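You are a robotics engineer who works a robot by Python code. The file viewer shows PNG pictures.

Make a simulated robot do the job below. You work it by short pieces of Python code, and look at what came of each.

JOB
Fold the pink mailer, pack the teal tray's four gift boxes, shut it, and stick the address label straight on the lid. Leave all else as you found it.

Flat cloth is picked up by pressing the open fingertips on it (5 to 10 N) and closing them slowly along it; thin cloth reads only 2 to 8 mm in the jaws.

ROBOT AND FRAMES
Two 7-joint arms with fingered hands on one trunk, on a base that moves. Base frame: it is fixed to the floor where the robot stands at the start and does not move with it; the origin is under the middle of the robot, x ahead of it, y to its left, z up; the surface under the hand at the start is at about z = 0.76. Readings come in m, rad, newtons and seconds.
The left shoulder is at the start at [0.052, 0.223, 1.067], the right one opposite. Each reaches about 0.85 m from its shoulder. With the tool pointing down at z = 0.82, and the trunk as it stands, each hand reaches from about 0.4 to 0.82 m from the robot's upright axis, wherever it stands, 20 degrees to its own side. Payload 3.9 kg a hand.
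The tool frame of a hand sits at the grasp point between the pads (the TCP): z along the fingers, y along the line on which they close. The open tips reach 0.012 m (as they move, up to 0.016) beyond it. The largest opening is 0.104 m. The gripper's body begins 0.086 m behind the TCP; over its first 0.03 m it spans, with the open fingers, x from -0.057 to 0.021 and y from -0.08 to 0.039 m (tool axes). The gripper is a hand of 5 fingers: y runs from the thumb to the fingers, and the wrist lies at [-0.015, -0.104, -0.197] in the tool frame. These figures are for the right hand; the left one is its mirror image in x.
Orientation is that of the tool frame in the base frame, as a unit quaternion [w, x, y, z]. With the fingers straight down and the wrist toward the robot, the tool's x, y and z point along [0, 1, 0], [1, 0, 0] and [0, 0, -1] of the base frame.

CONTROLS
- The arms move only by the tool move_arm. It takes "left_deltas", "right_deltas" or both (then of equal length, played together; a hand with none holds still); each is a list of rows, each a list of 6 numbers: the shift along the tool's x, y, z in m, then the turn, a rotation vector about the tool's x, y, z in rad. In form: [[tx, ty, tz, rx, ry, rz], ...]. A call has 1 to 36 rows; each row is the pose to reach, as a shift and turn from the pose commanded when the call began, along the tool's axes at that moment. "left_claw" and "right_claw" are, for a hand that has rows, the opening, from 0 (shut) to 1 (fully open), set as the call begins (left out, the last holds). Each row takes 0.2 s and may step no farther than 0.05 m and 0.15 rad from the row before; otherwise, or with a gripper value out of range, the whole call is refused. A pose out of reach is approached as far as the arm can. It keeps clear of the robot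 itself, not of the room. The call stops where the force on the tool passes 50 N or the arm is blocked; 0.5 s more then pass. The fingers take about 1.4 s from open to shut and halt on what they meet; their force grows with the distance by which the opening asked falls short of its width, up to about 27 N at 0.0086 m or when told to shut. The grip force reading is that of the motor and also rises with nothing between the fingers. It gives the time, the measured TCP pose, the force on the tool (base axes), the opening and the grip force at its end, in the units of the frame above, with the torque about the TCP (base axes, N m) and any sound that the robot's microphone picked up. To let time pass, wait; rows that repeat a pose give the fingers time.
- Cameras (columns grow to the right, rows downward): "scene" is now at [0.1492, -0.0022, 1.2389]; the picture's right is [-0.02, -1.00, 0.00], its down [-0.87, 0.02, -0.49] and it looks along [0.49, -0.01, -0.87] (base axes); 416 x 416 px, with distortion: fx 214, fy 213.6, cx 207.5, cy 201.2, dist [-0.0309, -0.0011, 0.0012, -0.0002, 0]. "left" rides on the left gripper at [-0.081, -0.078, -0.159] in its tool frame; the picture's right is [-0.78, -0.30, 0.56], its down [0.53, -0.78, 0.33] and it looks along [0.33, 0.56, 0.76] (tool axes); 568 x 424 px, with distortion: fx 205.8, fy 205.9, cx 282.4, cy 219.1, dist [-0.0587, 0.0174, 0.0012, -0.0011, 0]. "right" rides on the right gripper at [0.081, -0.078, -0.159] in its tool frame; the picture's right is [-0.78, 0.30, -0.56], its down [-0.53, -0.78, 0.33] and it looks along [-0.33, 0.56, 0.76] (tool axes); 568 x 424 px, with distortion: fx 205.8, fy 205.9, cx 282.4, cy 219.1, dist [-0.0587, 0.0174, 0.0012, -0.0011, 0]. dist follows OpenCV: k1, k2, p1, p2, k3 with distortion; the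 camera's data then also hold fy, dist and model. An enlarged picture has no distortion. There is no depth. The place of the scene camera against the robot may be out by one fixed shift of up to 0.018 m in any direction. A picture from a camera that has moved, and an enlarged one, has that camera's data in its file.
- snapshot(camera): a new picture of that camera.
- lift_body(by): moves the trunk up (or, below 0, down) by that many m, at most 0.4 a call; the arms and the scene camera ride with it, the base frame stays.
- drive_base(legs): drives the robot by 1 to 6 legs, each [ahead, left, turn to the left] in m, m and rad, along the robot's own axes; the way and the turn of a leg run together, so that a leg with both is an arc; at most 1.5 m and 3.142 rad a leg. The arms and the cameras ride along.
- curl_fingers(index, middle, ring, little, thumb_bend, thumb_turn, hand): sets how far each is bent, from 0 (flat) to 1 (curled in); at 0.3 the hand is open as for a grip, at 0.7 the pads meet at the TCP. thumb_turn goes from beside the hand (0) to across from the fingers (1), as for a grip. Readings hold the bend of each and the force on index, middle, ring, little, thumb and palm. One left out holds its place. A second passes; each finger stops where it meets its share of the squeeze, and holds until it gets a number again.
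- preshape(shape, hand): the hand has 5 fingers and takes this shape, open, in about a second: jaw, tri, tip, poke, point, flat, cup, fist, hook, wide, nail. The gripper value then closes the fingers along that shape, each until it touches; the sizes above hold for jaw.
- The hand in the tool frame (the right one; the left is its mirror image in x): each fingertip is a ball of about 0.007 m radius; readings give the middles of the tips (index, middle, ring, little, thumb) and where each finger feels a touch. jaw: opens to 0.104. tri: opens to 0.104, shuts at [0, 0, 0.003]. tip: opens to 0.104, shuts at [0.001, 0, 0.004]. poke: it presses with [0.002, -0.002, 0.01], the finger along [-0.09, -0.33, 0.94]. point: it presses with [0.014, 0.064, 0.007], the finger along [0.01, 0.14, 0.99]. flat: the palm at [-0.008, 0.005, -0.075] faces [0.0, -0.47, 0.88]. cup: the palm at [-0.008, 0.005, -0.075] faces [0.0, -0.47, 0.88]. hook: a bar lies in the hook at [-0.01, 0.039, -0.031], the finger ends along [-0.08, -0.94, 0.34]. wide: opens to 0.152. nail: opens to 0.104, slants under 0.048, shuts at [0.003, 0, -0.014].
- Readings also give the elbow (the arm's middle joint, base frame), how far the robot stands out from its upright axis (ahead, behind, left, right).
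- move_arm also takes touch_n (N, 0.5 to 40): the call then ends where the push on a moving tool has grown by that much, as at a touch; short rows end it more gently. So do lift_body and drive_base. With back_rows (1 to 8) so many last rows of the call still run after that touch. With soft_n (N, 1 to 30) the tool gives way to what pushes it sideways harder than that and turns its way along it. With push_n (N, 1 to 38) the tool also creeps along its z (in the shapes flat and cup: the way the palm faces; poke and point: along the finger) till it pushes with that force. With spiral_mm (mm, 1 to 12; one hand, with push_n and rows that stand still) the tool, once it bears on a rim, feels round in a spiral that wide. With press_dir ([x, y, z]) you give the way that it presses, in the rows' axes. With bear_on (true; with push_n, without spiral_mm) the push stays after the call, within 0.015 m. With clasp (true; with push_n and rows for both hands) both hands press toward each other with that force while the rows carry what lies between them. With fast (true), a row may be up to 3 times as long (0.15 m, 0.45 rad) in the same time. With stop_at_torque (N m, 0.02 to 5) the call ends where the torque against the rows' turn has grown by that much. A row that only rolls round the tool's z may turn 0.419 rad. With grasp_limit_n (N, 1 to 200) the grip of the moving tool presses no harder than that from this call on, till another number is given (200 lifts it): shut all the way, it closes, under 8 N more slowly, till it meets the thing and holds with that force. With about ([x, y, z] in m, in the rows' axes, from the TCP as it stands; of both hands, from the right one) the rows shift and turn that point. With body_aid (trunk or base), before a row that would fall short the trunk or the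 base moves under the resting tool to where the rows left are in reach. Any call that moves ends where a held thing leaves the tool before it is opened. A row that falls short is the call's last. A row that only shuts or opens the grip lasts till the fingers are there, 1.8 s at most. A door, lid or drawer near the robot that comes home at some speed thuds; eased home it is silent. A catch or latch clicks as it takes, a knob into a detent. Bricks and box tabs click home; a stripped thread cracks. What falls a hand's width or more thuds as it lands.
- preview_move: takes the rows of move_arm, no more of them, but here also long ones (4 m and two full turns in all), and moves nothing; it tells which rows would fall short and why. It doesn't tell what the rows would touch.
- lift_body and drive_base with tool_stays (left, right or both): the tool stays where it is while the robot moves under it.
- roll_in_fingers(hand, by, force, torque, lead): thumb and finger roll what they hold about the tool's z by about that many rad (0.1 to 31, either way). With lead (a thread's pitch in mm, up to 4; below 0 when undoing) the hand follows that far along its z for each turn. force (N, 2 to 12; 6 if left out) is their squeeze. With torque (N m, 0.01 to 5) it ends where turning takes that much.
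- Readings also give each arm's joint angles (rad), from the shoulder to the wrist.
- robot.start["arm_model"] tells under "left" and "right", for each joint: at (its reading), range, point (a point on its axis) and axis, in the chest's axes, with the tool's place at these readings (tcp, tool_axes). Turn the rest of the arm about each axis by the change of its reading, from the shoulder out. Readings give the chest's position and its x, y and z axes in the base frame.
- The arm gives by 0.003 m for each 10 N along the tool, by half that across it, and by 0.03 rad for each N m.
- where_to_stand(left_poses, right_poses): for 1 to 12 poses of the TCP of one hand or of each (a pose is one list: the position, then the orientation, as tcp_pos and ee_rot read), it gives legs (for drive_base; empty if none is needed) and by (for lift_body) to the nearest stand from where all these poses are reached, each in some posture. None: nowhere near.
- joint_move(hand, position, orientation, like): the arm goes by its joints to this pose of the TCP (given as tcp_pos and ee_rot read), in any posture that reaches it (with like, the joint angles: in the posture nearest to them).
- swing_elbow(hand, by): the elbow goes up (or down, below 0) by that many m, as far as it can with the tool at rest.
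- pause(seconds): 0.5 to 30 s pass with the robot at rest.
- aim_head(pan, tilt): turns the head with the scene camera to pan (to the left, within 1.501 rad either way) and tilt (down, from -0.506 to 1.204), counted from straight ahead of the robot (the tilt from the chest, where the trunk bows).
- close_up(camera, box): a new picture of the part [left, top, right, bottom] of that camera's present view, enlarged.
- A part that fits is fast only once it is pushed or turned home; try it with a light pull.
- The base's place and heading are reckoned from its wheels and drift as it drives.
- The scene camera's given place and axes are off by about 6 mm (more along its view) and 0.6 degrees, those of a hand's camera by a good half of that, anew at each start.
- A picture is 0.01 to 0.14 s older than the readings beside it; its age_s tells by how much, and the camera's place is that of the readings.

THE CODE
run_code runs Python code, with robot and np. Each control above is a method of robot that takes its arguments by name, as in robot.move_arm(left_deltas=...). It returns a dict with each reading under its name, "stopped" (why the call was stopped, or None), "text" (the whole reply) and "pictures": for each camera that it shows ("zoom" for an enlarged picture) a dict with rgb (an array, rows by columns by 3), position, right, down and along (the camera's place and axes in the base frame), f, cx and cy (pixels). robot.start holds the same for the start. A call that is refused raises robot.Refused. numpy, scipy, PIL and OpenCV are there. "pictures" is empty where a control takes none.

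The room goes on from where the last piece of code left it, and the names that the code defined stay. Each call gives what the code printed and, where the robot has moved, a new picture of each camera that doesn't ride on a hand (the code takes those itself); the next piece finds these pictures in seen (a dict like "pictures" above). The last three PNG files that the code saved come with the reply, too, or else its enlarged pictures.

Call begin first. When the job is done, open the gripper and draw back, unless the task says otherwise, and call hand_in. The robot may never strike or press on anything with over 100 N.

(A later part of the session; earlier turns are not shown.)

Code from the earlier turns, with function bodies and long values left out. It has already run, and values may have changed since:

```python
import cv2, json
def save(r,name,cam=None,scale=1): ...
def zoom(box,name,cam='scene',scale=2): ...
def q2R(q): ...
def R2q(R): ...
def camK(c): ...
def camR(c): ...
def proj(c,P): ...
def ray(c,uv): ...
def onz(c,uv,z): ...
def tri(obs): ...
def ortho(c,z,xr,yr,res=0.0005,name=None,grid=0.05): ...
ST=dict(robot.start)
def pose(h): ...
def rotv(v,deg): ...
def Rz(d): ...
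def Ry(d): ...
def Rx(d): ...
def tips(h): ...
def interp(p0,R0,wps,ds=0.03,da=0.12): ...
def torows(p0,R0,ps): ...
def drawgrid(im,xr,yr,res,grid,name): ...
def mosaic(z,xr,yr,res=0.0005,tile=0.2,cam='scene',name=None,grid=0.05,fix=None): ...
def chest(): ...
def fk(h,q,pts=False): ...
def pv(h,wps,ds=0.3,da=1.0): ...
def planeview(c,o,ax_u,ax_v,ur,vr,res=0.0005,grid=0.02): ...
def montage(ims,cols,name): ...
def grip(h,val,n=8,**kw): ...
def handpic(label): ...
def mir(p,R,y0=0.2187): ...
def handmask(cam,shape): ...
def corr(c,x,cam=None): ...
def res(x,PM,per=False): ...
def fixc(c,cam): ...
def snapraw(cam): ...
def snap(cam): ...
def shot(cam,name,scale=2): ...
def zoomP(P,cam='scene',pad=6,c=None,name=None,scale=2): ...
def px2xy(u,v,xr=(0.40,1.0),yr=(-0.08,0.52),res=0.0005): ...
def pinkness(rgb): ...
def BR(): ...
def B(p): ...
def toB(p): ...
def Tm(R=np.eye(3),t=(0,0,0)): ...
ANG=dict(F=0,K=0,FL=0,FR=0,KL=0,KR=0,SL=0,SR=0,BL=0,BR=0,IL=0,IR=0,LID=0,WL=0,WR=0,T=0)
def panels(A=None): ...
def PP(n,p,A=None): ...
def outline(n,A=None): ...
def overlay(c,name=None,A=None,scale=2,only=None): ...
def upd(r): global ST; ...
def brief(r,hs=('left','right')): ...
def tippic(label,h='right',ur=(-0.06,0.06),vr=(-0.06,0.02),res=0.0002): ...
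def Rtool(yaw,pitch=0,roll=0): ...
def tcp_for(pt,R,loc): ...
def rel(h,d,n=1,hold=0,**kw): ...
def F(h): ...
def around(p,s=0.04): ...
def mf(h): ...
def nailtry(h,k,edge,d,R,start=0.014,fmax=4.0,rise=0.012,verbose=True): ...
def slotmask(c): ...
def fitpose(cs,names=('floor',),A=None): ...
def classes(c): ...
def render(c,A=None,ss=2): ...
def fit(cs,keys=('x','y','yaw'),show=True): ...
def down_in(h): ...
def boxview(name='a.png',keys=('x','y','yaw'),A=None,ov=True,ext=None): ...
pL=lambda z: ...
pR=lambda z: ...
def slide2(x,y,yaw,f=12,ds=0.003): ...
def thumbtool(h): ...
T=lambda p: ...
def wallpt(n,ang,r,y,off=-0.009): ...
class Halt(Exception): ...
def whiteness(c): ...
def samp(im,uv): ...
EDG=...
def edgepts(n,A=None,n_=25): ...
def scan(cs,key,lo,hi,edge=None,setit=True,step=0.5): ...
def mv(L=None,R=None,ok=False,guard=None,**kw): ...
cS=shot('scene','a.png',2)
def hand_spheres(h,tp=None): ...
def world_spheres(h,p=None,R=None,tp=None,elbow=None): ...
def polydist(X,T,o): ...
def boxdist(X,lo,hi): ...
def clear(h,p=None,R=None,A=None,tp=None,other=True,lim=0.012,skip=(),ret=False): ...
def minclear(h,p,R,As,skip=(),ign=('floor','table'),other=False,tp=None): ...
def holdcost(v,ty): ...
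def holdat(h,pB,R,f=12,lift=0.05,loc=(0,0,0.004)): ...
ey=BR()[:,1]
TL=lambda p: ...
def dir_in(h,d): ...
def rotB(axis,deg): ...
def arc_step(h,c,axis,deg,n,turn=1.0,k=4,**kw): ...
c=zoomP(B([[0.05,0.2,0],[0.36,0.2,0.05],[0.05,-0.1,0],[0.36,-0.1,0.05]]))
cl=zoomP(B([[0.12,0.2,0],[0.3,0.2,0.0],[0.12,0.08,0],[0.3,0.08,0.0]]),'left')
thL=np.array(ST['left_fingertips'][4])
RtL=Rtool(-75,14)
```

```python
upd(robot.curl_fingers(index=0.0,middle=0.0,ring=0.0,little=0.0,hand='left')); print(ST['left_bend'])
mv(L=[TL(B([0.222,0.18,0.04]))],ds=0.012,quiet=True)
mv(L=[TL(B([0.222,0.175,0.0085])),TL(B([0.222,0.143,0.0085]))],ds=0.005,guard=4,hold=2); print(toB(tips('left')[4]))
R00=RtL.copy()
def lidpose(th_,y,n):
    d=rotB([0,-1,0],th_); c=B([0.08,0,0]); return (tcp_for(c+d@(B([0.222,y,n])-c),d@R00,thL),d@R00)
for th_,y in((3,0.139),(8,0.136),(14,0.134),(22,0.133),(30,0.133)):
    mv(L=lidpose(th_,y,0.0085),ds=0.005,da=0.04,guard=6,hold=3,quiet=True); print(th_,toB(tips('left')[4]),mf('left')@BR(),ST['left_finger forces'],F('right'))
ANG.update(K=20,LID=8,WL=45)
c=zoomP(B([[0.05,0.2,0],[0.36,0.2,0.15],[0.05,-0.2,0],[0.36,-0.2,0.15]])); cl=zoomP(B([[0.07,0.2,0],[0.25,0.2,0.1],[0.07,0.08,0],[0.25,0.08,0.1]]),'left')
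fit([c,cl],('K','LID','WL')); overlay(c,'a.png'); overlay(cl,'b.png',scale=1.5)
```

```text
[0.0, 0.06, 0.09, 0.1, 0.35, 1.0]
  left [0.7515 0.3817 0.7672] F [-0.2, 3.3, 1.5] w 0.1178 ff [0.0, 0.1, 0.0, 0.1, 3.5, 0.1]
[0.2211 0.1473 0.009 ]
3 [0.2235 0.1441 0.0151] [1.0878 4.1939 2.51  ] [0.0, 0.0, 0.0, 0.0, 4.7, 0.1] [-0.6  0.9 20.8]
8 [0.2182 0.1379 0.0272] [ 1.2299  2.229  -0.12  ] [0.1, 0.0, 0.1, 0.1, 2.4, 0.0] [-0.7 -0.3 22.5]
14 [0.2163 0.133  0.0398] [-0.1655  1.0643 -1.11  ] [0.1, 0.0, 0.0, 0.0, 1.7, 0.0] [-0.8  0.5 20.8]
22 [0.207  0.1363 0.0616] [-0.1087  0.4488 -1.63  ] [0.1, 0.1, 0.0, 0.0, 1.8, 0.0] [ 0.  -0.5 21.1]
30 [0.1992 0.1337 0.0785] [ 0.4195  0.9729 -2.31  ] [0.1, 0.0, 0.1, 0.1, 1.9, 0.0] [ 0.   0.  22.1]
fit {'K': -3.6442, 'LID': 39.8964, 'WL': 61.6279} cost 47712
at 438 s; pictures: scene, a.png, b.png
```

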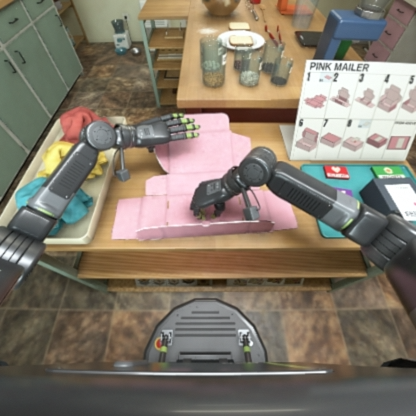

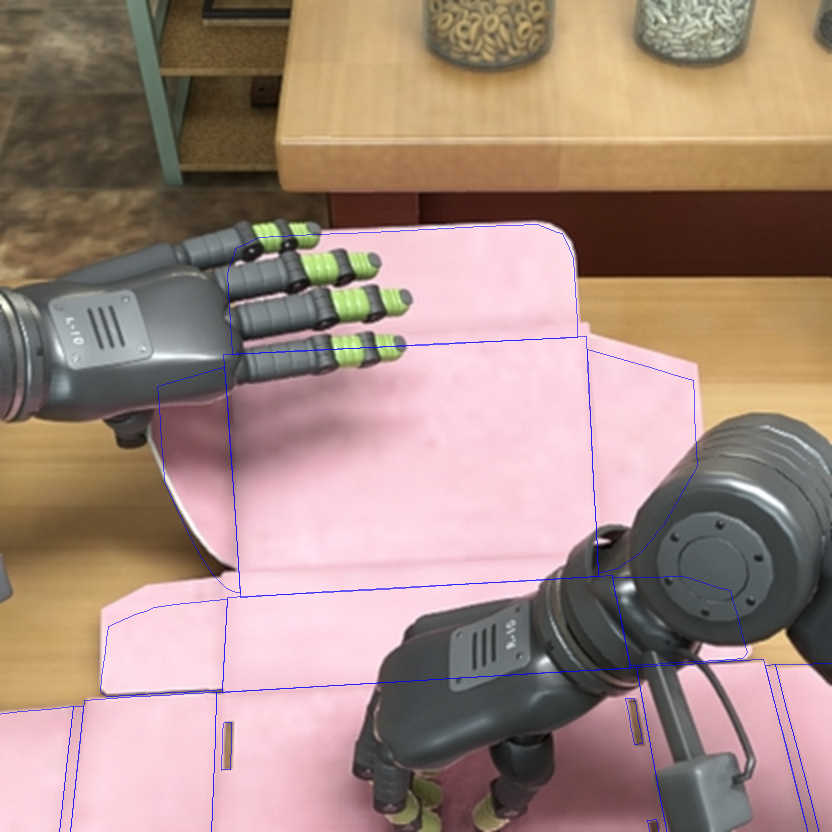

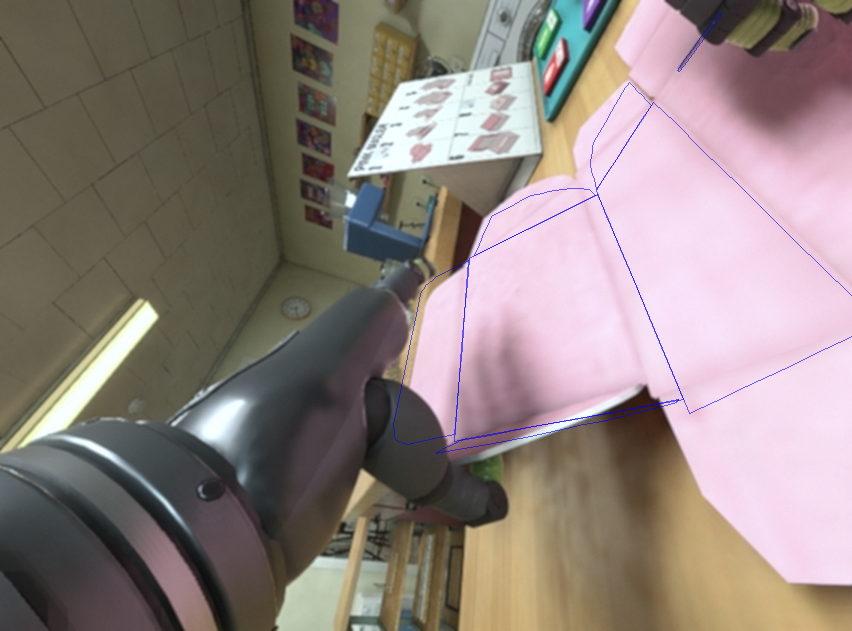

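```python
def lidpose(th_,y,n,lag=0,r=0.222):
    d=rotB([0,-1,0],th_); c=B([0.075,0,0]); R=rotB([0,-1,0],th_-lag)@R00; return (tcp_for(c+d@(B([r,y,n])-c),R,thL),R)
W=[(40,0),(50,5),(60,10),(70,15),(80,18),(90,20),(100,22)]
for th_,lag in W:
    print(th_,end=' '); clear('left',*lidpose(th_,0.133,0.0085,lag),A={'K':th_-7,'LID':12,'WL':45},lim=0.03,skip=('tip4','th'))
pv('left',[lidpose(t_,0.133,0.0085,l) for t_,l in W])
clear('right',A={'K':73,'LID':12},lim=0.03);clear('right',A={'K':83,'LID':12},lim=0.03)
```

```text
40 left reach 0.473 []
50 left reach 0.444 []
60 left reach 0.415 [(26, 'T', 'tip2'), (27, 'LID', 'tip1')]
70 left reach 0.387 [(20, 'T', 'tip2'), (22, 'LID', 'tip1')]
80 left reach 0.363 [(16, 'T', 'tip2'), (19, 'LID', 'tip1')]
90 left reach 0.345 [(13, 'T', 'tip2'), (17, 'LID', 'tip1'), (24, 'FL', 'cam')]
100 left reach 0.338 [(10, 'T', 'tip3'), (15, 'LID', 'tip1'), (18, 'FL', 'cam')]
left every row is in reach
right reach 0.438 [(3, 'floor', 'tip0'), (5, 'table', 'tip0')]
right reach 0.438 [(3, 'floor', 'tip0'), (5, 'table', 'tip0'), (24, 'LID', 'wrist'), (24, 'T', 'wrist'), (25, 'WR', 'wrist')]
at 438 s; pictures: scene
```

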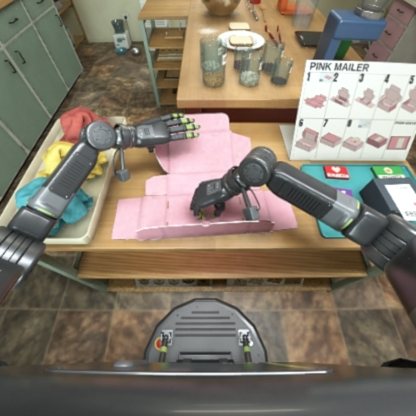

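```python
for th_,lag in [(40,0),(50,5),(60,10),(70,15),(80,18),(90,20),(96,21)]:
    mv(L=lidpose(th_,0.133,0.0085,lag),ds=0.006,da=0.05,guard=5,hold=2,quiet=True); print(th_,toB(tips('left')[4]),mf('left')@BR(),ST['left_finger forces'],F('right'))
    if ST['left_finger forces'][4]<0.4: break
ANG.update(K=88,LID=12,WL=45)
c=zoomP(B([[-0.1,0.25,0],[0.1,0.25,0.3],[-0.1,-0.2,0],[0.1,-0.2,0.3]])); overlay(c,'a.png'); overlay(snap('left'),'b.png',scale=1.6);overlay(snap('right'),'c.png',scale=1.6)
```

```text
40 [0.1839 0.1357 0.0999] [ 1.4755  0.8784 -1.29  ] [0.1, 0.0, 0.1, 0.1, 1.8, 0.0] [-1.  -0.7 22.2]
50 [0.1605 0.1316 0.1184] [ 0.1156 -0.2087  0.22  ] [0.1, 0.1, 0.1, 0.0, 0.0, 0.1] [ 0.6  3.2 20.4]
at 441 s; pictures: scene, a.png, b.png, c.png
```

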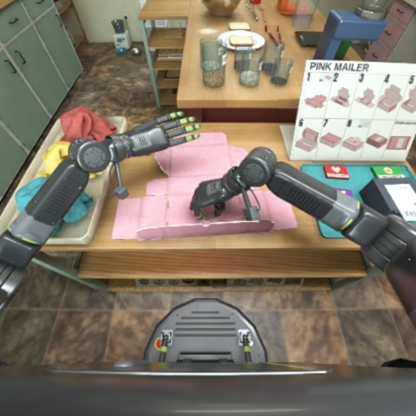

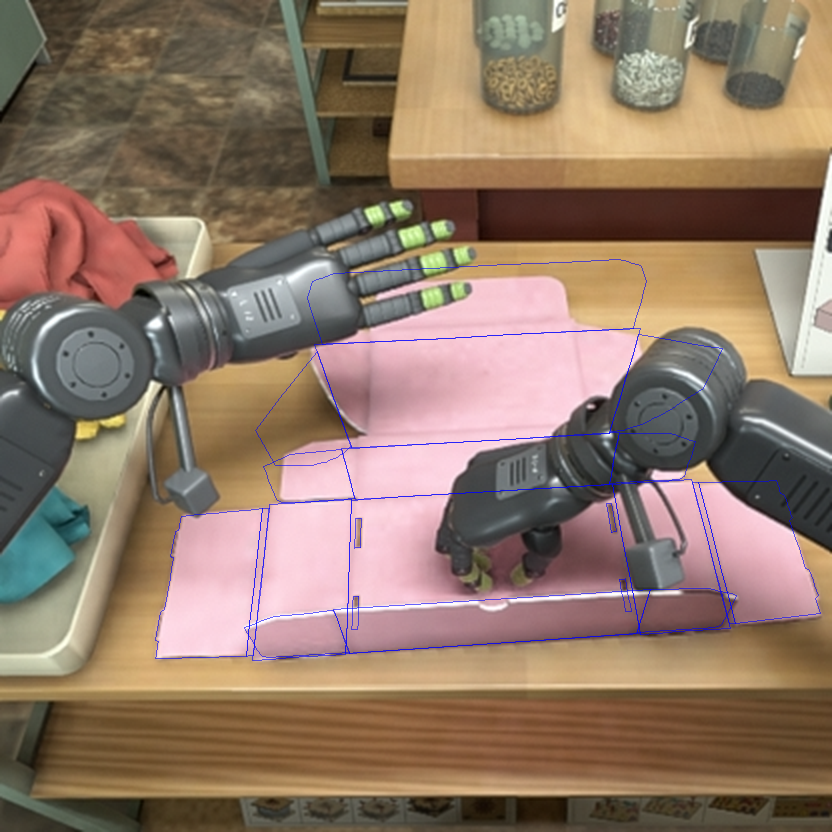

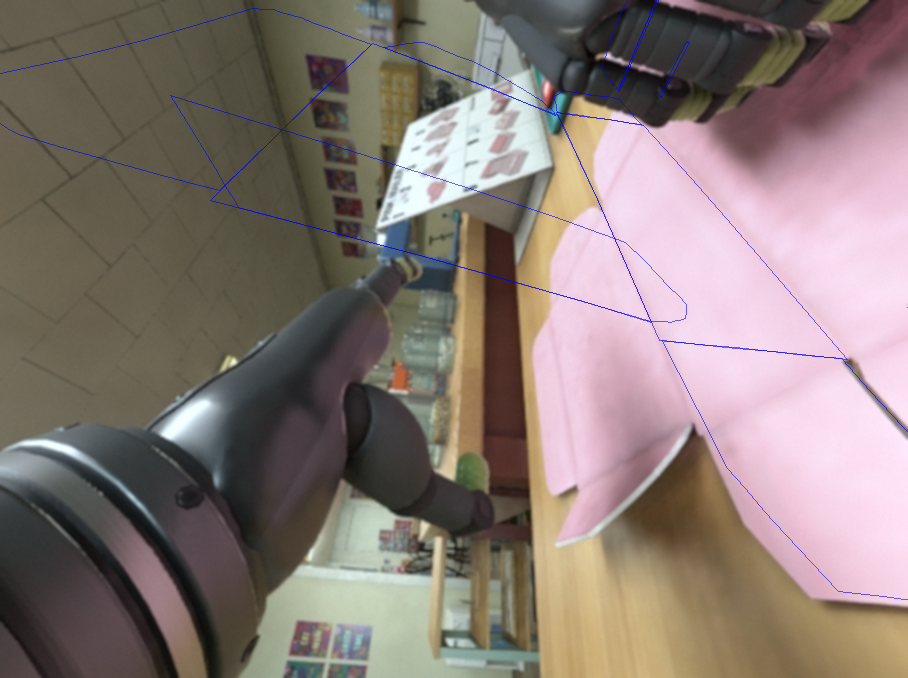

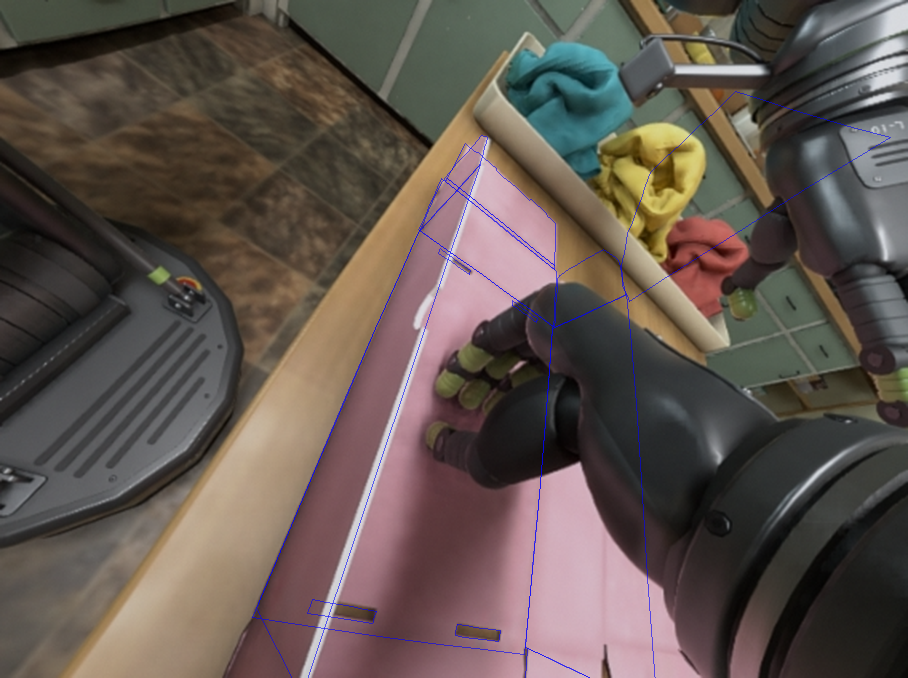

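```python
def classes(c):
    f=cv2.GaussianBlur(c['rgb'],(0,0),0.6).astype(np.float32)+2; r,g,b=f[...,0],f[...,1],f[...,2]; s=r+g+b
    pink=((b-g)/s>0.004)&((r-g)/s>0.03)&((r-g)/s<0.16)&(s>230)&((b-g)>0.15*(r-g))
    wood=((g-b)/s>0.04)&((r-g)/s>0.03)&(s>200)
    near=cv2.dilate((render(c)>0.5).astype(np.uint8),np.ones((61,61),np.uint8))>0
    return pink&near,wood
ANG.update(K=5,LID=3,WL=50,T=2,WR=1)
c=zoomP(B([[0.05,0.2,0],[0.36,0.2,0.05],[0.05,-0.2,0],[0.36,-0.2,0.05]])); cl=zoomP(B([[0.07,0.2,0],[0.36,0.2,0.05],[0.07,-0.18,0],[0.36,-0.18,0.05]]),'left')
fit([c,cl],('K','LID','WL','T')); overlay(c,'a.png'); overlay(cl,'b.png',scale=1.8)
print(toB(PP('T',[[0,0.1,0],[0.045,0.1,0]])))
```

```text
fit {'K': 1.0068, 'LID': -0.028, 'WL': 41.4427, 'T': 0.9619} cost 7694
[[0.2815 0.1    0.0036]
 [0.3264 0.1    0.0051]]
at 441 s; pictures: a.png, b.png
```

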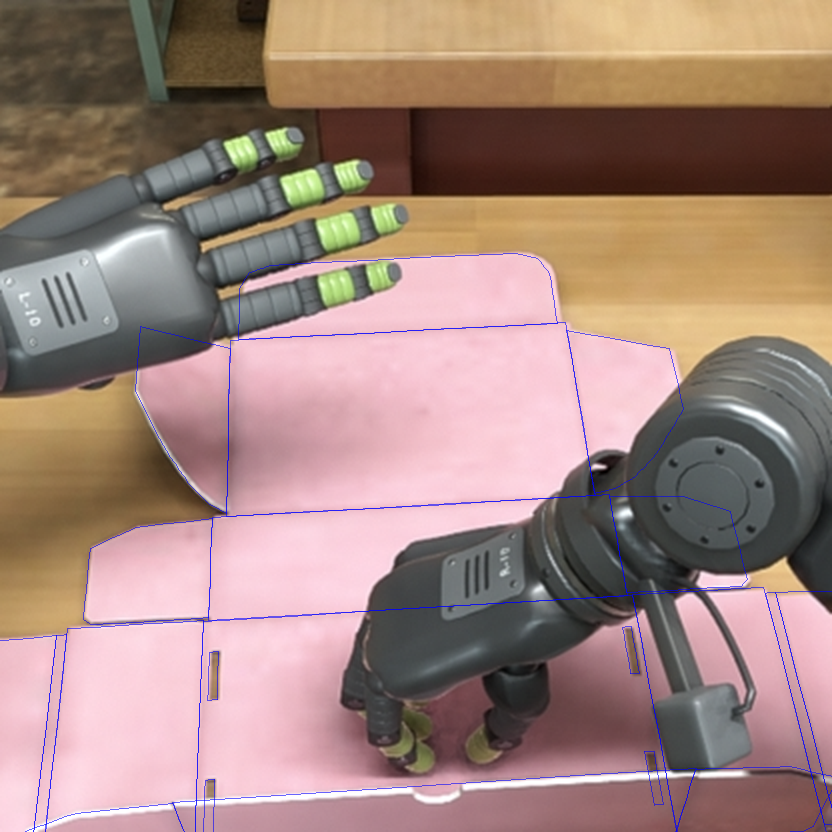

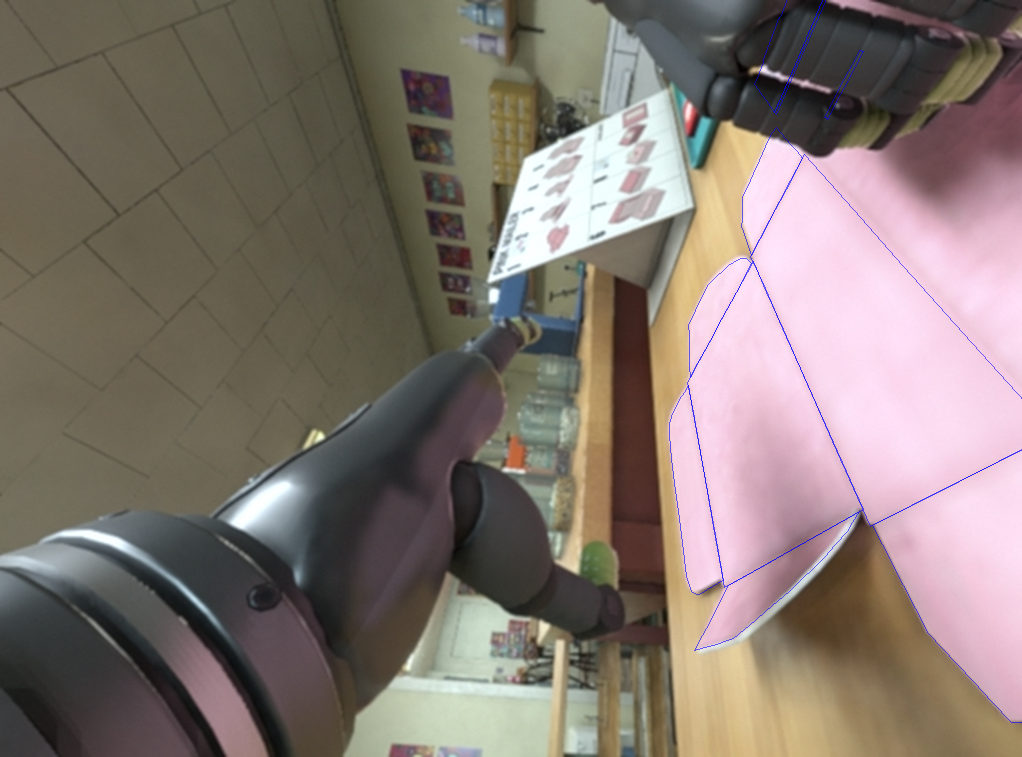

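```python
ANG.update(K=1,LID=0,T=1,WR=1)
Rp=Rtool(-88,12)
mv(L=(B([0.21,0.15,0.14]),Rp),ds=0.02,da=0.1)
upd(robot.preshape(shape='tip',hand='left')); grip('left',0.62,8); print(ST['left_fingertips'])
TP=lambda q,R=None:(tcp_for(B(q),Rp if R is None else R,(0,0,0.003)),Rp if R is None else R)
for q in([0.222,0.14,0.08],[0.222,0.14,0.04],[0.222,0.118,0.04]): clear('left',*TP(q),lim=0.015)
mv(L=[TP([0.222,0.14,0.08])],ds=0.02,quiet=True)
mv(L=[TP([0.222,0.14,0.04]),TP([0.222,0.116,0.039])],ds=0.005,guard=5,hold=1)
r=grip('left',0.0,6,grasp_limit_n=12); brief(r,['left']); print(toB(tips('left')[[0,4]]))
overlay(zoomP(B([[0.07,0.2,0],[0.3,0.2,0.08],[0.07,0.0,0],[0.3,0.0,0.08]])),'a.png',{'WL':76}); overlay(zoomP(B([[0.14,0.16,0],[0.28,0.16,0.06],[0.14,0.06,0],[0.28,0.06,0.06]]),'left'),'b.png',{'WL':76},scale=1.5)
```

```text
left [0.7278 0.4216 0.9022] F [-0.5, -0.1, -0.2] w 0.1168 ff [0.1, 0.0, 0.0, 0.1, 0.1, 0.0]
[[0.0001, 0.0386, 0.0035], [0.0086, -0.0032, -0.0461], [0.025, -0.0075, -0.0551], [0.0368, -0.0085, -0.0605], [-0.0008, -0.0396, 0.0026]]
left reach 0.621 []
left reach 0.631 []
left reach 0.630 [(3, 'WL', 'tip4')]
  left [0.7409 0.3884 0.8063] F [-0.2, 0.3, -0.1] w 0.0646 ff [0.0, 0.1, 0.1, 0.0, 0.5, 0.0]
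  left [0.741  0.3885 0.8068] F [0.4, 0.2, 1.2] w 0.0021 ff [8.2, 0.0, 0.0, 0.0, 8.0, 0.1]
[[0.2166 0.1271 0.0431]
 [0.2205 0.139  0.0372]]
at 457 s; pictures: scene, a.png, b.png
```

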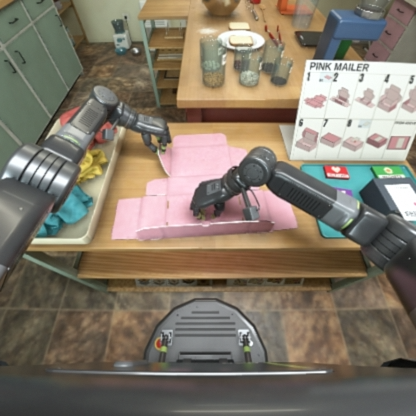

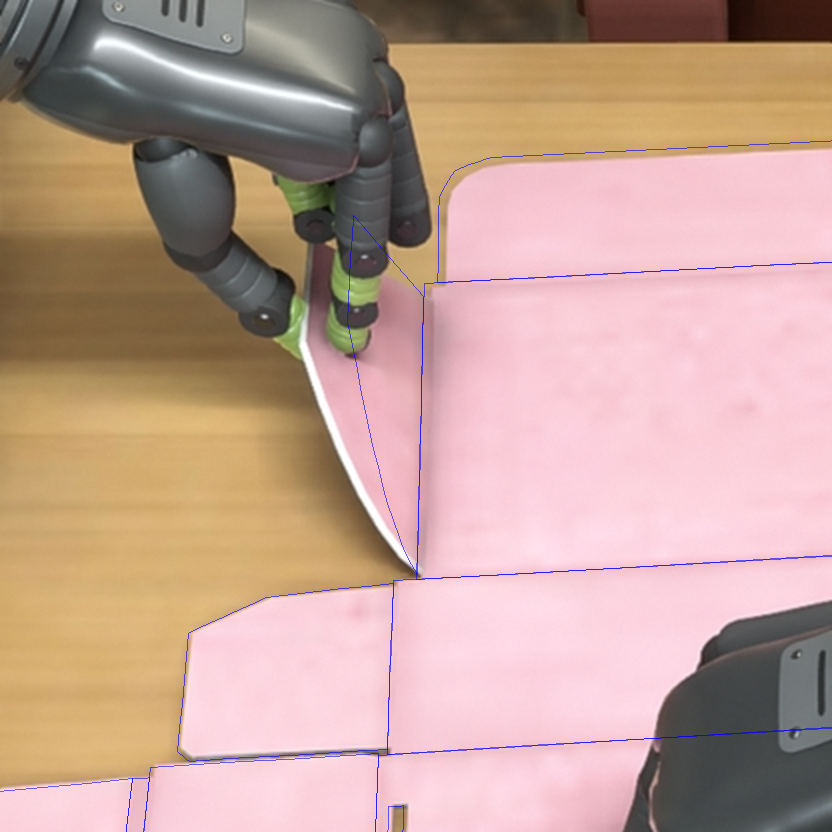

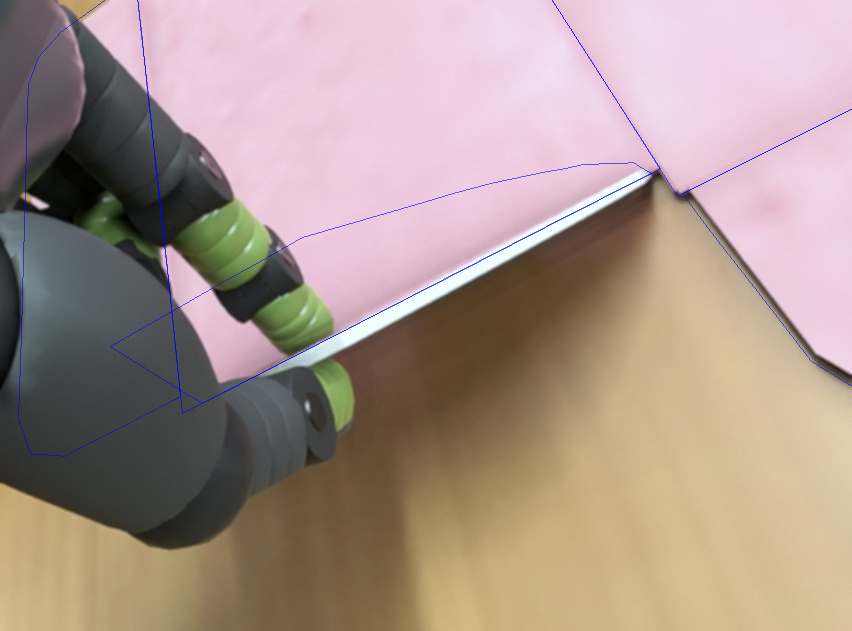

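```python
r=grip('left',0.0,4,grasp_limit_n=22); brief(r,['left'])
p0,R00=pose('left'); pin=np.array(ST['left_fingertips'])[[0,4]].mean(0); q0=toB(p0+R00@pin); print(q0)
def lidpose(th_,lag,dr):
    c=B([0.0725,0,0]); v=q0-[0.0725,0,0]; rr=np.hypot(v[0],v[2]); v=v*np.array([1-dr/rr,1,1-dr/rr])
    R=rotB([0,-1,0],th_-lag)@R00; return (tcp_for(c+rotB([0,-1,0],th_)@(BR()@v),R,pin),R)
W=[(6,0,0.001),(15,0,0.002),(25,2,0.003),(35,5,0.0035),(45,8,0.0035),(55,11,0.0035),(65,14,0.0035),(75,17,0.0035),(85,20,0.0035),(95,23,0.0035),(100,25,0.0035)]
for t_,l,dr in W[5:]:
    print(t_,end=' '); clear('left',*lidpose(t_,l,dr),A={'K':t_-5,'LID':10,'WL':55},lim=0.02,skip=('tip4','th','tip0','f0'))
pv('left',[lidpose(*w) for w in W])
for w in W[:8]:
    mv(L=lidpose(*w),ds=0.006,da=0.05,guard=7,hold=2,quiet=True); print(w[0],toB(tips('left')[4]),mf('left')@BR(),ST['left_finger forces'],ST['left_gripper_width'],F('right'))
c=zoomP(B([[-0.1,0.25,0],[0.1,0.25,0.3],[-0.1,-0.2,0],[0.1,-0.2,0.3]])); overlay(c,'a.png',{'K':70,'LID':10,'WL':55}); overlay(snap('left'),'b.png',{'K':70,'LID':10,'WL':55},scale=1.6)
```

```text
left [0.7423 0.3878 0.8068] F [1.5, -0.3, 2.2] w 0.0016 ff [19.6, 0.0, 0.1, 0.1, 18.2, 0.0]
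[0.2196 0.132  0.041 ]
55 left reach 0.400 []
65 left reach 0.363 []
75 left reach 0.331 []
85 left reach 0.307 [(19, 'WL', 'f1')]
95 left reach 0.292 [(18, 'WL', 'f1')]
100 left reach 0.289 [(17, 'WL', 'f1')]
left every row is in reach
6 [0.2143 0.1362 0.0516] [ 3.0058 -1.4451  0.84  ] [18.7, 0.0, 0.1, 0.1, 17.5, 0.0] 0.0014 [-1.5  0.  22.3]
15 [0.2039 0.1364 0.0747] [ 0.2688 -2.5853 -1.03  ] [18.9, 0.1, 0.0, 0.0, 17.5, 0.0] 0.0014 [-1.1  1.  21.6]
25 [0.188  0.1366 0.0959] [ 0.5756 -3.0681 -2.24  ] [18.5, 0.1, 0.1, 0.1, 17.3, 0.0] 0.0014 [ 0.4 -0.2 21.3]
35 [0.1707 0.1376 0.1126] [ 0.5852 -2.6477 -2.86  ] [18.2, 0.0, 0.1, 0.0, 17.3, 0.0] 0.0016 [-1.1  0.5 21.2]
45 [0.1475 0.1377 0.128 ] [-0.0276 -1.8126 -4.43  ] [16.6, 0.0, 0.1, 0.0, 16.5, 0.0] 0.0015 [-2.6  0.8 22.7]
55 [0.1253 0.1378 0.1411] [ 0.3728 -1.8207 -5.86  ] [16.1, 0.0, 0.1, 0.0, 16.5, 0.2] 0.0012 [-1.3  1.5 21.4]
65 [0.1004 0.136  0.1488] [ 1.7967 -1.3898 -2.26  ] [16.8, 0.0, 0.0, 0.0, 17.5, 0.0] 0.0012 [-2.3  0.  22.1]
75 [0.0729 0.1385 0.1478] [ 1.9178 -1.3783  0.63  ] [17.6, 0.1, 0.0, 0.0, 17.6, 0.1] 0.0012 [ 0.1  0.5 20.9]
at 472 s; pictures: scene, a.png, b.png
```

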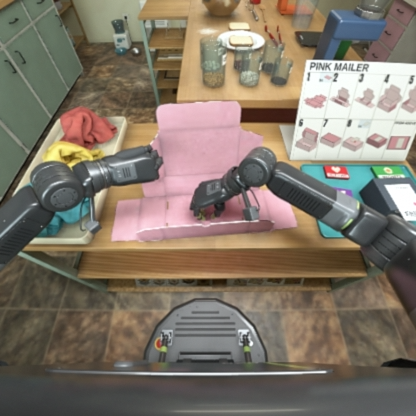

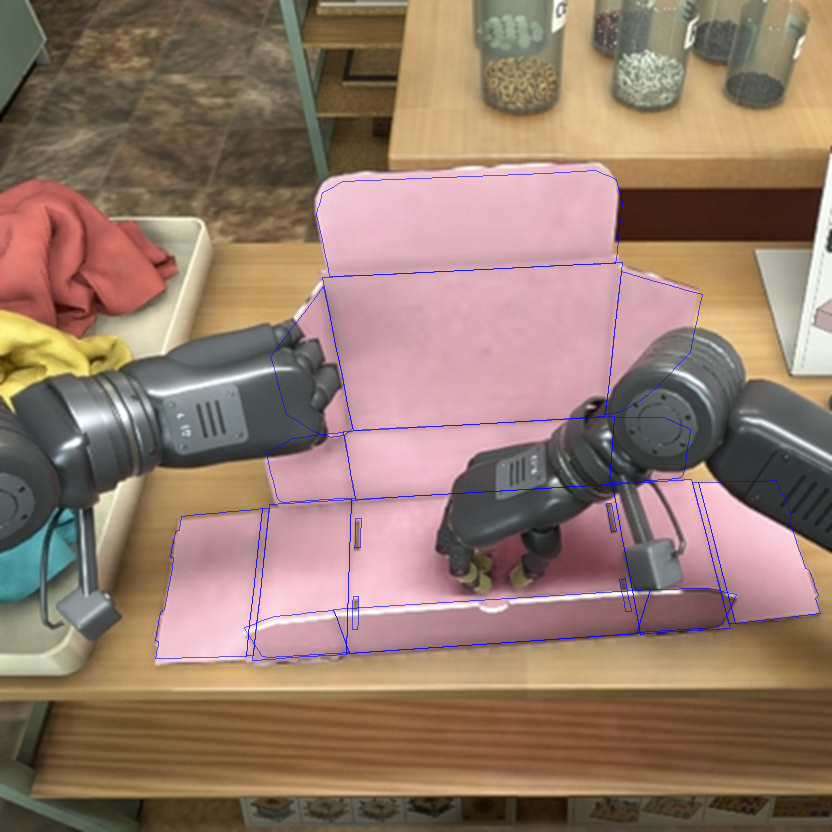

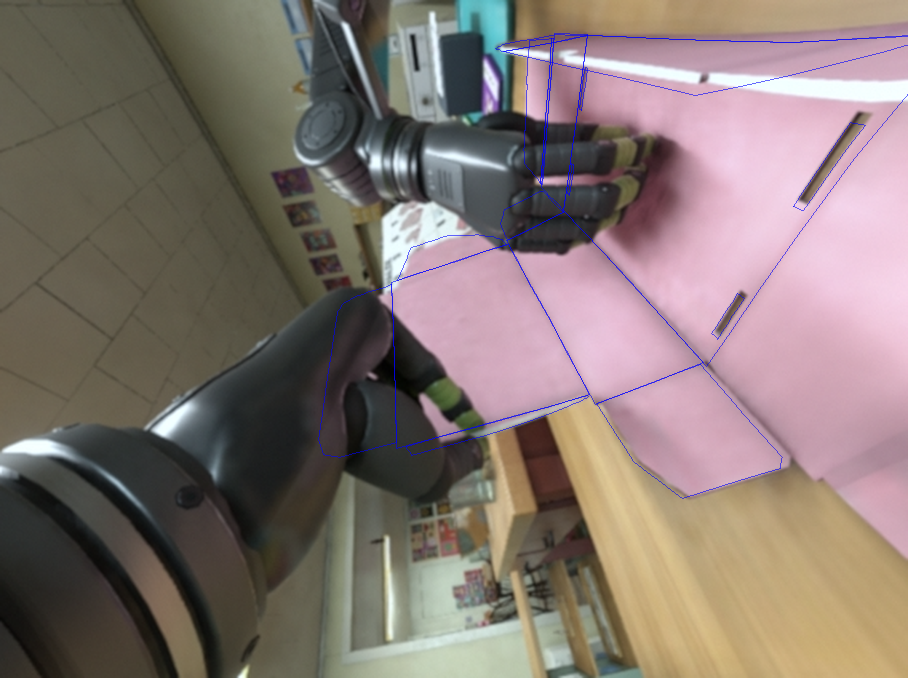

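```python
for w in [(85,20,0.003),(93,23,0.003),(99,25,0.003)]:
    mv(L=lidpose(*w),ds=0.006,da=0.05,guard=7,hold=2,quiet=True); print(w[0],toB(tips('left')[4]),mf('left')@BR(),ST['left_finger forces'],ST['left_gripper_width'],F('right'))
overlay(snap('left'),'b.png',{'K':94,'LID':10,'WL':55},scale=1.6)
mv(L=[lidpose(85,22,0.002),lidpose(70,18,0.001),lidpose(58,15,0.0005)],ds=0.006,da=0.05,guard=7,hold=3); print(mf('left')@BR())
r=grip('left',0.5,4); brief(r,['left'])
p,R=pose('left'); mv(L=(p-R[:,2]*0.06,R),ds=0.008,guard=5)
ANG.update(K=55,LID=2,WL=40)
c=zoomP(B([[-0.1,0.25,0],[0.25,0.25,0.25],[-0.1,-0.2,0],[0.25,-0.2,0.25]])); cl=snap('left')
fit([c,cl],('x','y','yaw','K','LID','WL')); overlay(c,'a.png'); overlay(cl,'c.png',scale=1.6)
```

```text
85 [0.0492 0.1362 0.1496] [ 2.099  -0.0879 -0.46  ] [16.7, 0.0, 0.0, 0.1, 17.4, 0.0] 0.001 [ 0.2 -0.2 22.8]
93 [0.0264 0.1383 0.1433] [ 1.3085 -0.4933  2.82  ] [18.1, 0.0, 0.1, 0.0, 18.1, 0.1] 0.001 [-0.3  0.7 23.6]
99 [0.0132 0.1363 0.1391] [0.4454 0.6302 3.63  ] [16.5, 0.1, 0.0, 0.1, 17.8, 0.1] 0.001 [ 0.   0.4 23.4]
  left [0.6361 0.381  0.9099] F [-0.2, 0.1, 1.1] w 0.0009 ff [19.5, 0.0, 0.0, 0.1, 19.4, 0.0]
[-0.051   0.4146  0.5   ]
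  left [0.6373 0.3794 0.9105] F [0.0, 0.3, 0.2] w 0.0584 ff [0.0, 0.0, 0.0, 0.0, 0.3, 0.0]
  left [0.5969 0.3895 0.9503] F [-0.3, -0.1, 0.8] w 0.0526 ff [0.0, 0.0, 0.0, 0.0, 0.1, 0.1]
fit {'x': 0.5288, 'y': 0.2556, 'yaw': 5.2218, 'K': 57.2073, 'LID': 2.4674, 'WL': 42.0582} cost 20642
at 489 s; pictures: scene, b.png, a.png, c.png
```

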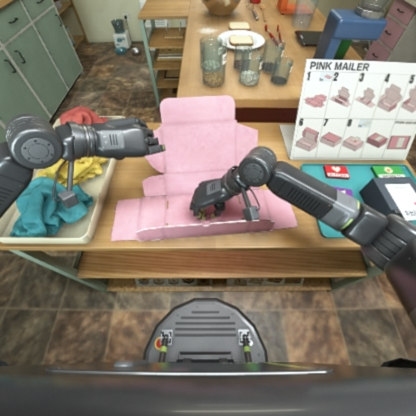

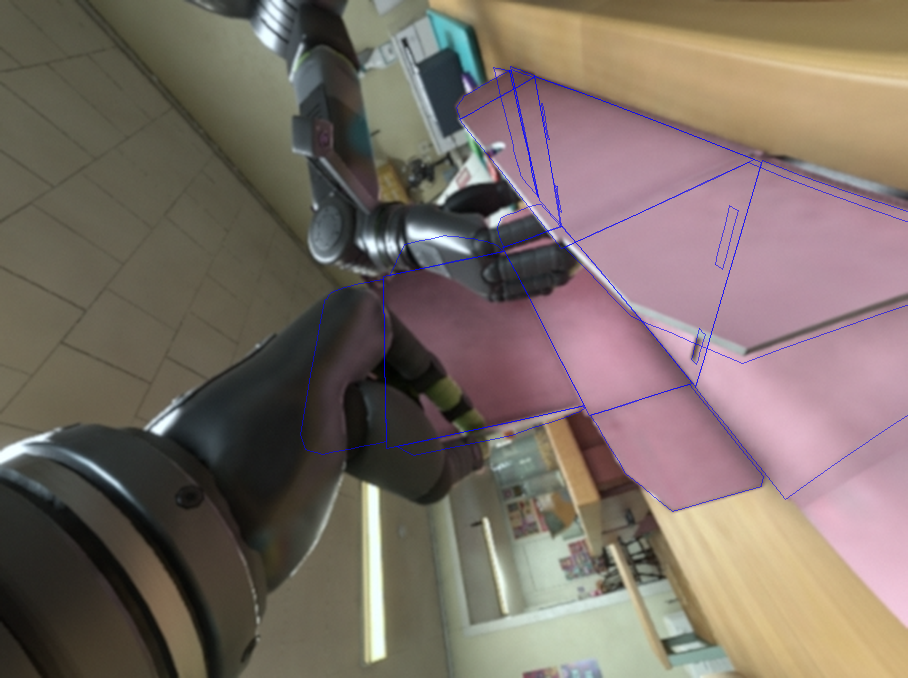

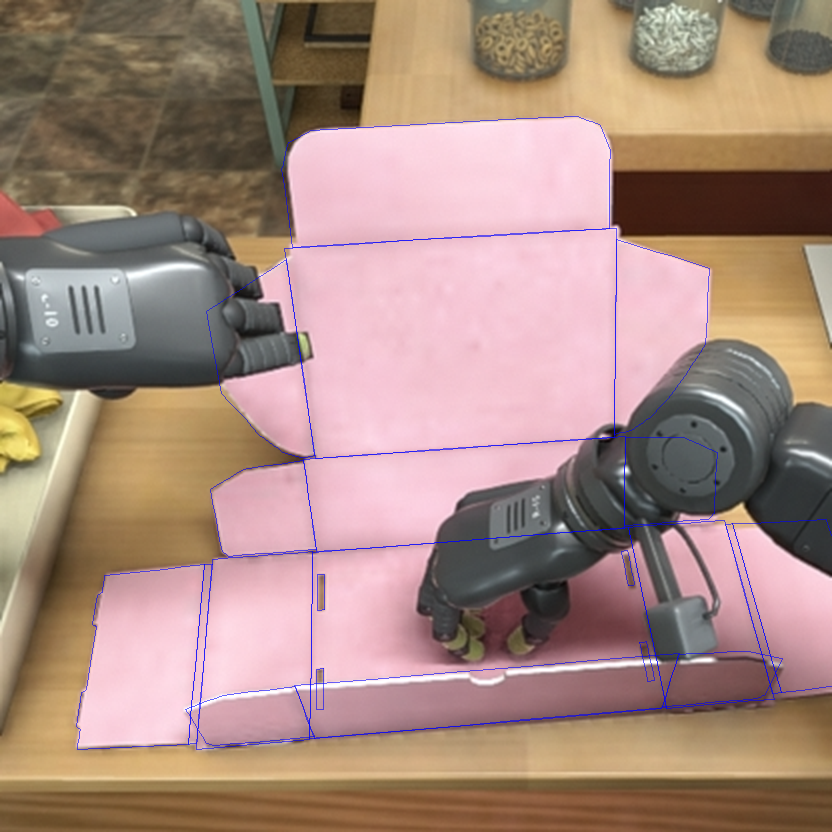

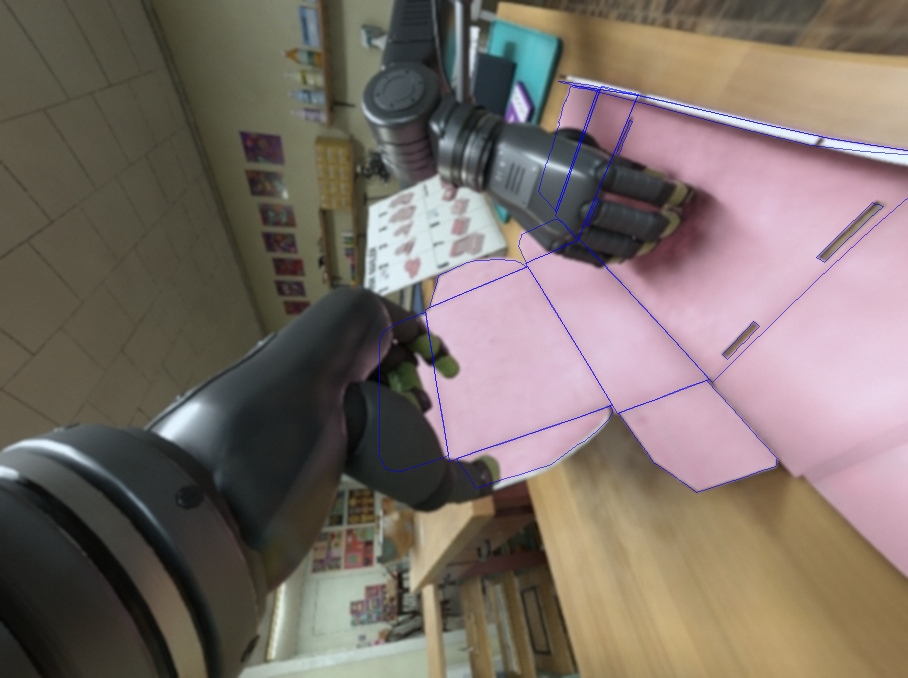

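```python
p,R=pose('left'); mv(L=(B([0.08,0.24,0.22]),rotB([0,-1,0],10)@Rtool(-90,15)),ds=0.02,da=0.1)
upd(robot.preshape(shape='point',hand='left')); 
p,R=pose('right'); mv(R=[(p+[0,0,0.06],R),(B([-0.02,-0.215,0.07]),Rtool(88,5))],ds=0.02)
grip('right',0.45,6); ixL=np.array(ST['left_fingertips'][0]); print(ST['left_fingertips'],ST['right_fingertips'])
Rh=Rtool(88,3)
clear('right',tcp_for(B([-0.03,-0.222,0.007]),Rh,(0,0,0.004)),Rh,{'K':130,'LID':12},lim=0.02,other=False)
def push_pose(K,LID,off=-0.009,r=0.075,y=0.06,lag=12,pit=25,yaw=-100):
    R=rotB([0,-1,0],K+LID-90-lag)@Rtool(yaw,pit); return (tcp_for(PP('LID',[r,y,off],{'K':K,'LID':LID}),R,ixL),R)
for K,LID in((57,2),(70,8),(90,12),(110,12),(130,12)):
    print(K,end=' '); clear('left',*push_pose(K,LID,lag=12 if K<100 else 25),A={'K':K,'LID':LID},lim=0.02)
pv('left',[push_pose(57,2,-0.03,y=0.2),push_pose(57,2,-0.03),push_pose(90,12),push_pose(130,12,lag=25)])
```

```text
left [0.5863 0.503  0.9821] F [-1.1, 0.6, -0.2] w 0.0526 ff [0.0, 0.0, 0.1, 0.0, 0.1, 0.0]
  right [0.5285 0.0366 0.8213] F [-1.2, 0.0, 0.0] w 0.0164 ff [0.0, 0.1, 0.0, 0.1, 0.1, 0.0]
[[-0.0142, 0.0629, -0.0004], [0.01, -0.007, -0.059], [0.025, -0.0091, -0.0624], [0.0366, -0.01, -0.0675], [-0.0184, 0.0315, -0.0277]] [[0.0064, 0.0307, 0.0035], [-0.0112, 0.0302, 0.0037], [-0.0284, 0.0312, -0.0007], [-0.0429, 0.0336, -0.0118], [-0.0015, -0.0326, 0.0032]]
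right reach 0.456 [(-1, 'IR', 'tip4'), (1, 'table', 'tip4'), (2, 'BR', 'tip1'), (3, 'SR', 'tip0'), (12, 'WR', 'f1')]
57 left reach 0.691 [(-14, 'cloth', 'wrist'), (0, 'LID', 'tip0'), (1, 'WL', 'th')]
70 left reach 0.623 [(0, 'LID', 'tip0'), (1, 'WL', 'th')]
90 left reach 0.521 [(0, 'LID', 'tip0'), (1, 'WL', 'th')]
110 left reach 0.462 [(0, 'LID', 'tip0'), (4, 'WL', 'th')]
130 left reach 0.387 [(0, 'LID', 'tip0'), (4, 'WL', 'th')]
left left hand would fall short: row 1, 2, 3 (row 1: the arm is stretched; short by 0.063 m and 0.349 rad; another posture of the arm reaches the last pose; with body_aid the robot looks for a place from which the rows are in reach)
at 497 s; pictures: scene
```

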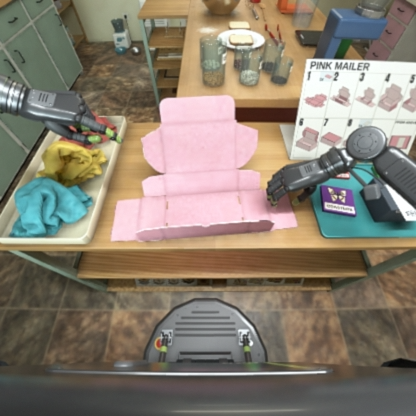

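```python
def push_pose(K,LID,roll,off=-0.009,r=0.125,y=0.085,pit=35,yaw=-100):
    R=rotB([0,-1,0],roll)@Rtool(yaw,pit); return (tcp_for(PP('LID',[r,y,off],{'K':K,'LID':LID}),R,ixL),R)
for roll,yaw,pit in((-15,-100,35),(-20,-95,35),(-10,-100,40),(-25,-90,35)):
    print(roll,yaw,pit,end=' '); clear('left',*push_pose(57,2,roll,pit=pit,yaw=yaw),A={'K':57,'LID':2},lim=0.02,skip=('tip0',))
    pv('left',[push_pose(57,2,roll,-0.03,y=0.16,pit=pit,yaw=yaw),push_pose(57,2,roll,-0.025,pit=pit,yaw=yaw)],ds=0.05,da=0.2)
```

```text
-15 -100 35 left reach 0.666 [(-2, 'LID', 'f0'), (-2, 'T', 'f0'), (10, 'WL', 'f0')]
left left hand would fall short: row 3, 4, 5, 6 (row 3: the arm is stretched; short by 0.003 m and 0.017 rad; the last pose is in reach with the trunk moved by -0.2 m; with body_aid the robot looks for a place from which the rows are in reach)
-20 -95 35 left reach 0.651 [(-1, 'LID', 'f0'), (-1, 'T', 'f0'), (10, 'WL', 'f0')]
left left hand would fall short: row 4, 5, 6 (row 4: the arm is stretched; short by 0.037 m and 0.14 rad; the last pose is in reach with the trunk moved by -0.15 m; with body_aid the robot looks for a place from which the rows are in reach)
-10 -100 40 left reach 0.663 [(-3, 'LID', 'f0'), (-3, 'T', 'f0'), (8, 'WL', 'f0')]
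left left hand would fall short: row 4, 5, 6 (row 4: the arm is stretched; short by 0.045 m and 0.14 rad; the last pose is in reach with the trunk moved by -0.2 m; with body_aid the robot looks for a place from which the rows are in reach)
-25 -90 35 left reach 0.635 [(-1, 'LID', 'f0'), (-1, 'T', 'f0'), (9, 'WL', 'tip4')]
left left hand would fall short: row 4, 5, 6 (row 4: the arm is stretched; short by 0.027 m and 0.122 rad; the last pose is in reach with the trunk moved by -0.15 m; with body_aid the robot looks for a place from which the rows are in reach)
at 497 s; pictures: scene
```

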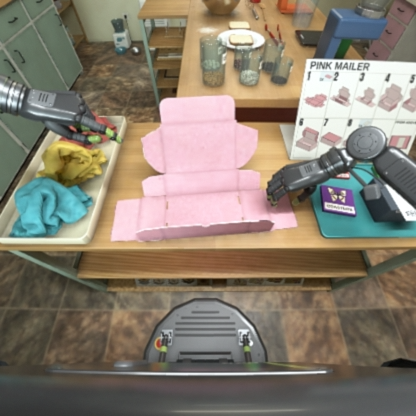

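```python
r=upd(robot.lift_body(by=-0.08,tool_stays='both')); brief(r); print(ST['chest position'],ST['stands out'],ST['left_elbow'],ST['right_elbow'])
upd(robot.aim_head(pan=0.0,tilt=0.8))
holdat('right',(-0.025,-0.222),Rh,f=26,lift=0.03)
kw=dict(pit=32,yaw=-97)
pv('left',[push_pose(57,2,-22,-0.03,y=0.17,**kw),push_pose(57,2,-22,-0.025,**kw),push_pose(90,15,5,**kw),push_pose(130,18,25,**kw)],ds=0.05,da=0.2)
for K,LID,roll in((57,2,-22),(70,15,-8),(90,17,5),(110,17,15),(130,17,25)):
    print(K,end=' '); clear('left',*push_pose(K,LID,roll,**kw),A={'K':K,'LID':LID},lim=0.02,skip=('tip0',))
clear('right',A={'K':130,'LID':17},lim=0.02,other=False)
```

```text
left [0.588  0.5    0.9836] F [-0.3, 0.1, -0.5] w 0.0 ff [0.1, 0.0, 0.0, 0.0, 0.1, 0.0]
  right [0.5283 0.0359 0.8199] F [0.9, -0.5, 0.2] w 0.0459 ff [0.0, 0.0, 0.1, 0.1, 0.0, 0.0]
[0.1264, 0.2564, 1.0656] [0.523, 0.421, 0.567, 0.579] [0.3323, 0.7439, 0.9677] [0.2996, -0.2449, 0.9449]
  right [0.525  0.033  0.7761] F [-0.5, -0.7, 26.4] w 0.0469 ff [0.0, 0.1, 0.0, 0.0, 26.6, 0.1]
left left hand would fall short: row 4, 5 (row 4: the arm is stretched; short by 0.016 m and 0.07 rad; another posture of the arm reaches the last pose; with body_aid the robot looks for a place from which the rows are in reach)
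57 left reach 0.621 [(-1, 'LID', 'f0'), (-1, 'T', 'f0'), (11, 'WL', 'f0')]
70 left reach 0.536 [(1, 'LID', 'f0'), (3, 'T', 'f0'), (12, 'WL', 'f0')]
90 left reach 0.447 [(2, 'LID', 'f0'), (4, 'T', 'f0'), (13, 'WL', 'f0')]
110 left reach 0.370 [(4, 'LID', 'f0'), (6, 'T', 'f0'), (14, 'WL', 'f0')]
130 left reach 0.309 [(5, 'LID', 'f0'), (7, 'T', 'f0'), (14, 'WL', 'f0')]
right reach 0.408 [(3, 'IR', 'tip4'), (4, 'BR', 'tip1'), (5, 'SR', 'tip0'), (5, 'table', 'tip4'), (10, 'WR', 'f1'), (14, 'KR', 'f3')]
at 506 s; pictures: scene
```

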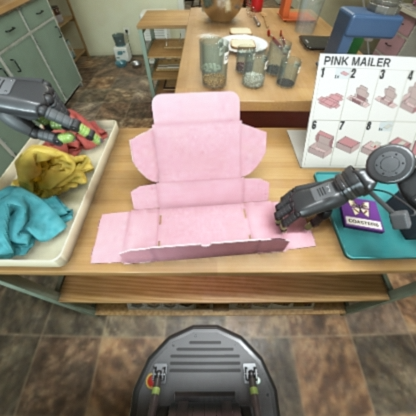

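```python
p,R=pose('right'); mv(R=(p+[0,0,0.018],R),ds=0.01,quiet=True)
Rh=Rtool(88,-0.7); holdat('right',(-0.025,-0.222),Rh,f=26,lift=0.025)
for yaw,roll,pit in((-92,-20,30),(-88,-22,30),(-90,-15,28)):
    kw=dict(pit=pit,yaw=yaw)
    W=[push_pose(57,2,roll,0.02,r=0.16,y=0.135,**kw),push_pose(57,2,roll,-0.02,r=0.15,y=0.125,**kw),push_pose(57,2,roll,-0.022,r=0.13,y=0.088,**kw)]
    t=pv('left',W,ds=0.04,da=0.2)
    for w in W: clear('left',*w,lim=0.012)
```

```text
right [0.5232 0.033  0.7748] F [-1.3, -3.1, 26.1] w 0.0467 ff [16.1, 3.9, 0.0, 0.1, 6.8, 0.0]
left every row is in reach
left reach 0.598 []
left reach 0.627 []
left reach 0.615 []
left every row is in reach
left reach 0.586 []
left reach 0.614 []
left reach 0.601 []
left every row is in reach
left reach 0.586 []
left reach 0.613 []
left reach 0.601 [(10, 'T', 'f0')]
at 512 s; pictures: scene
```

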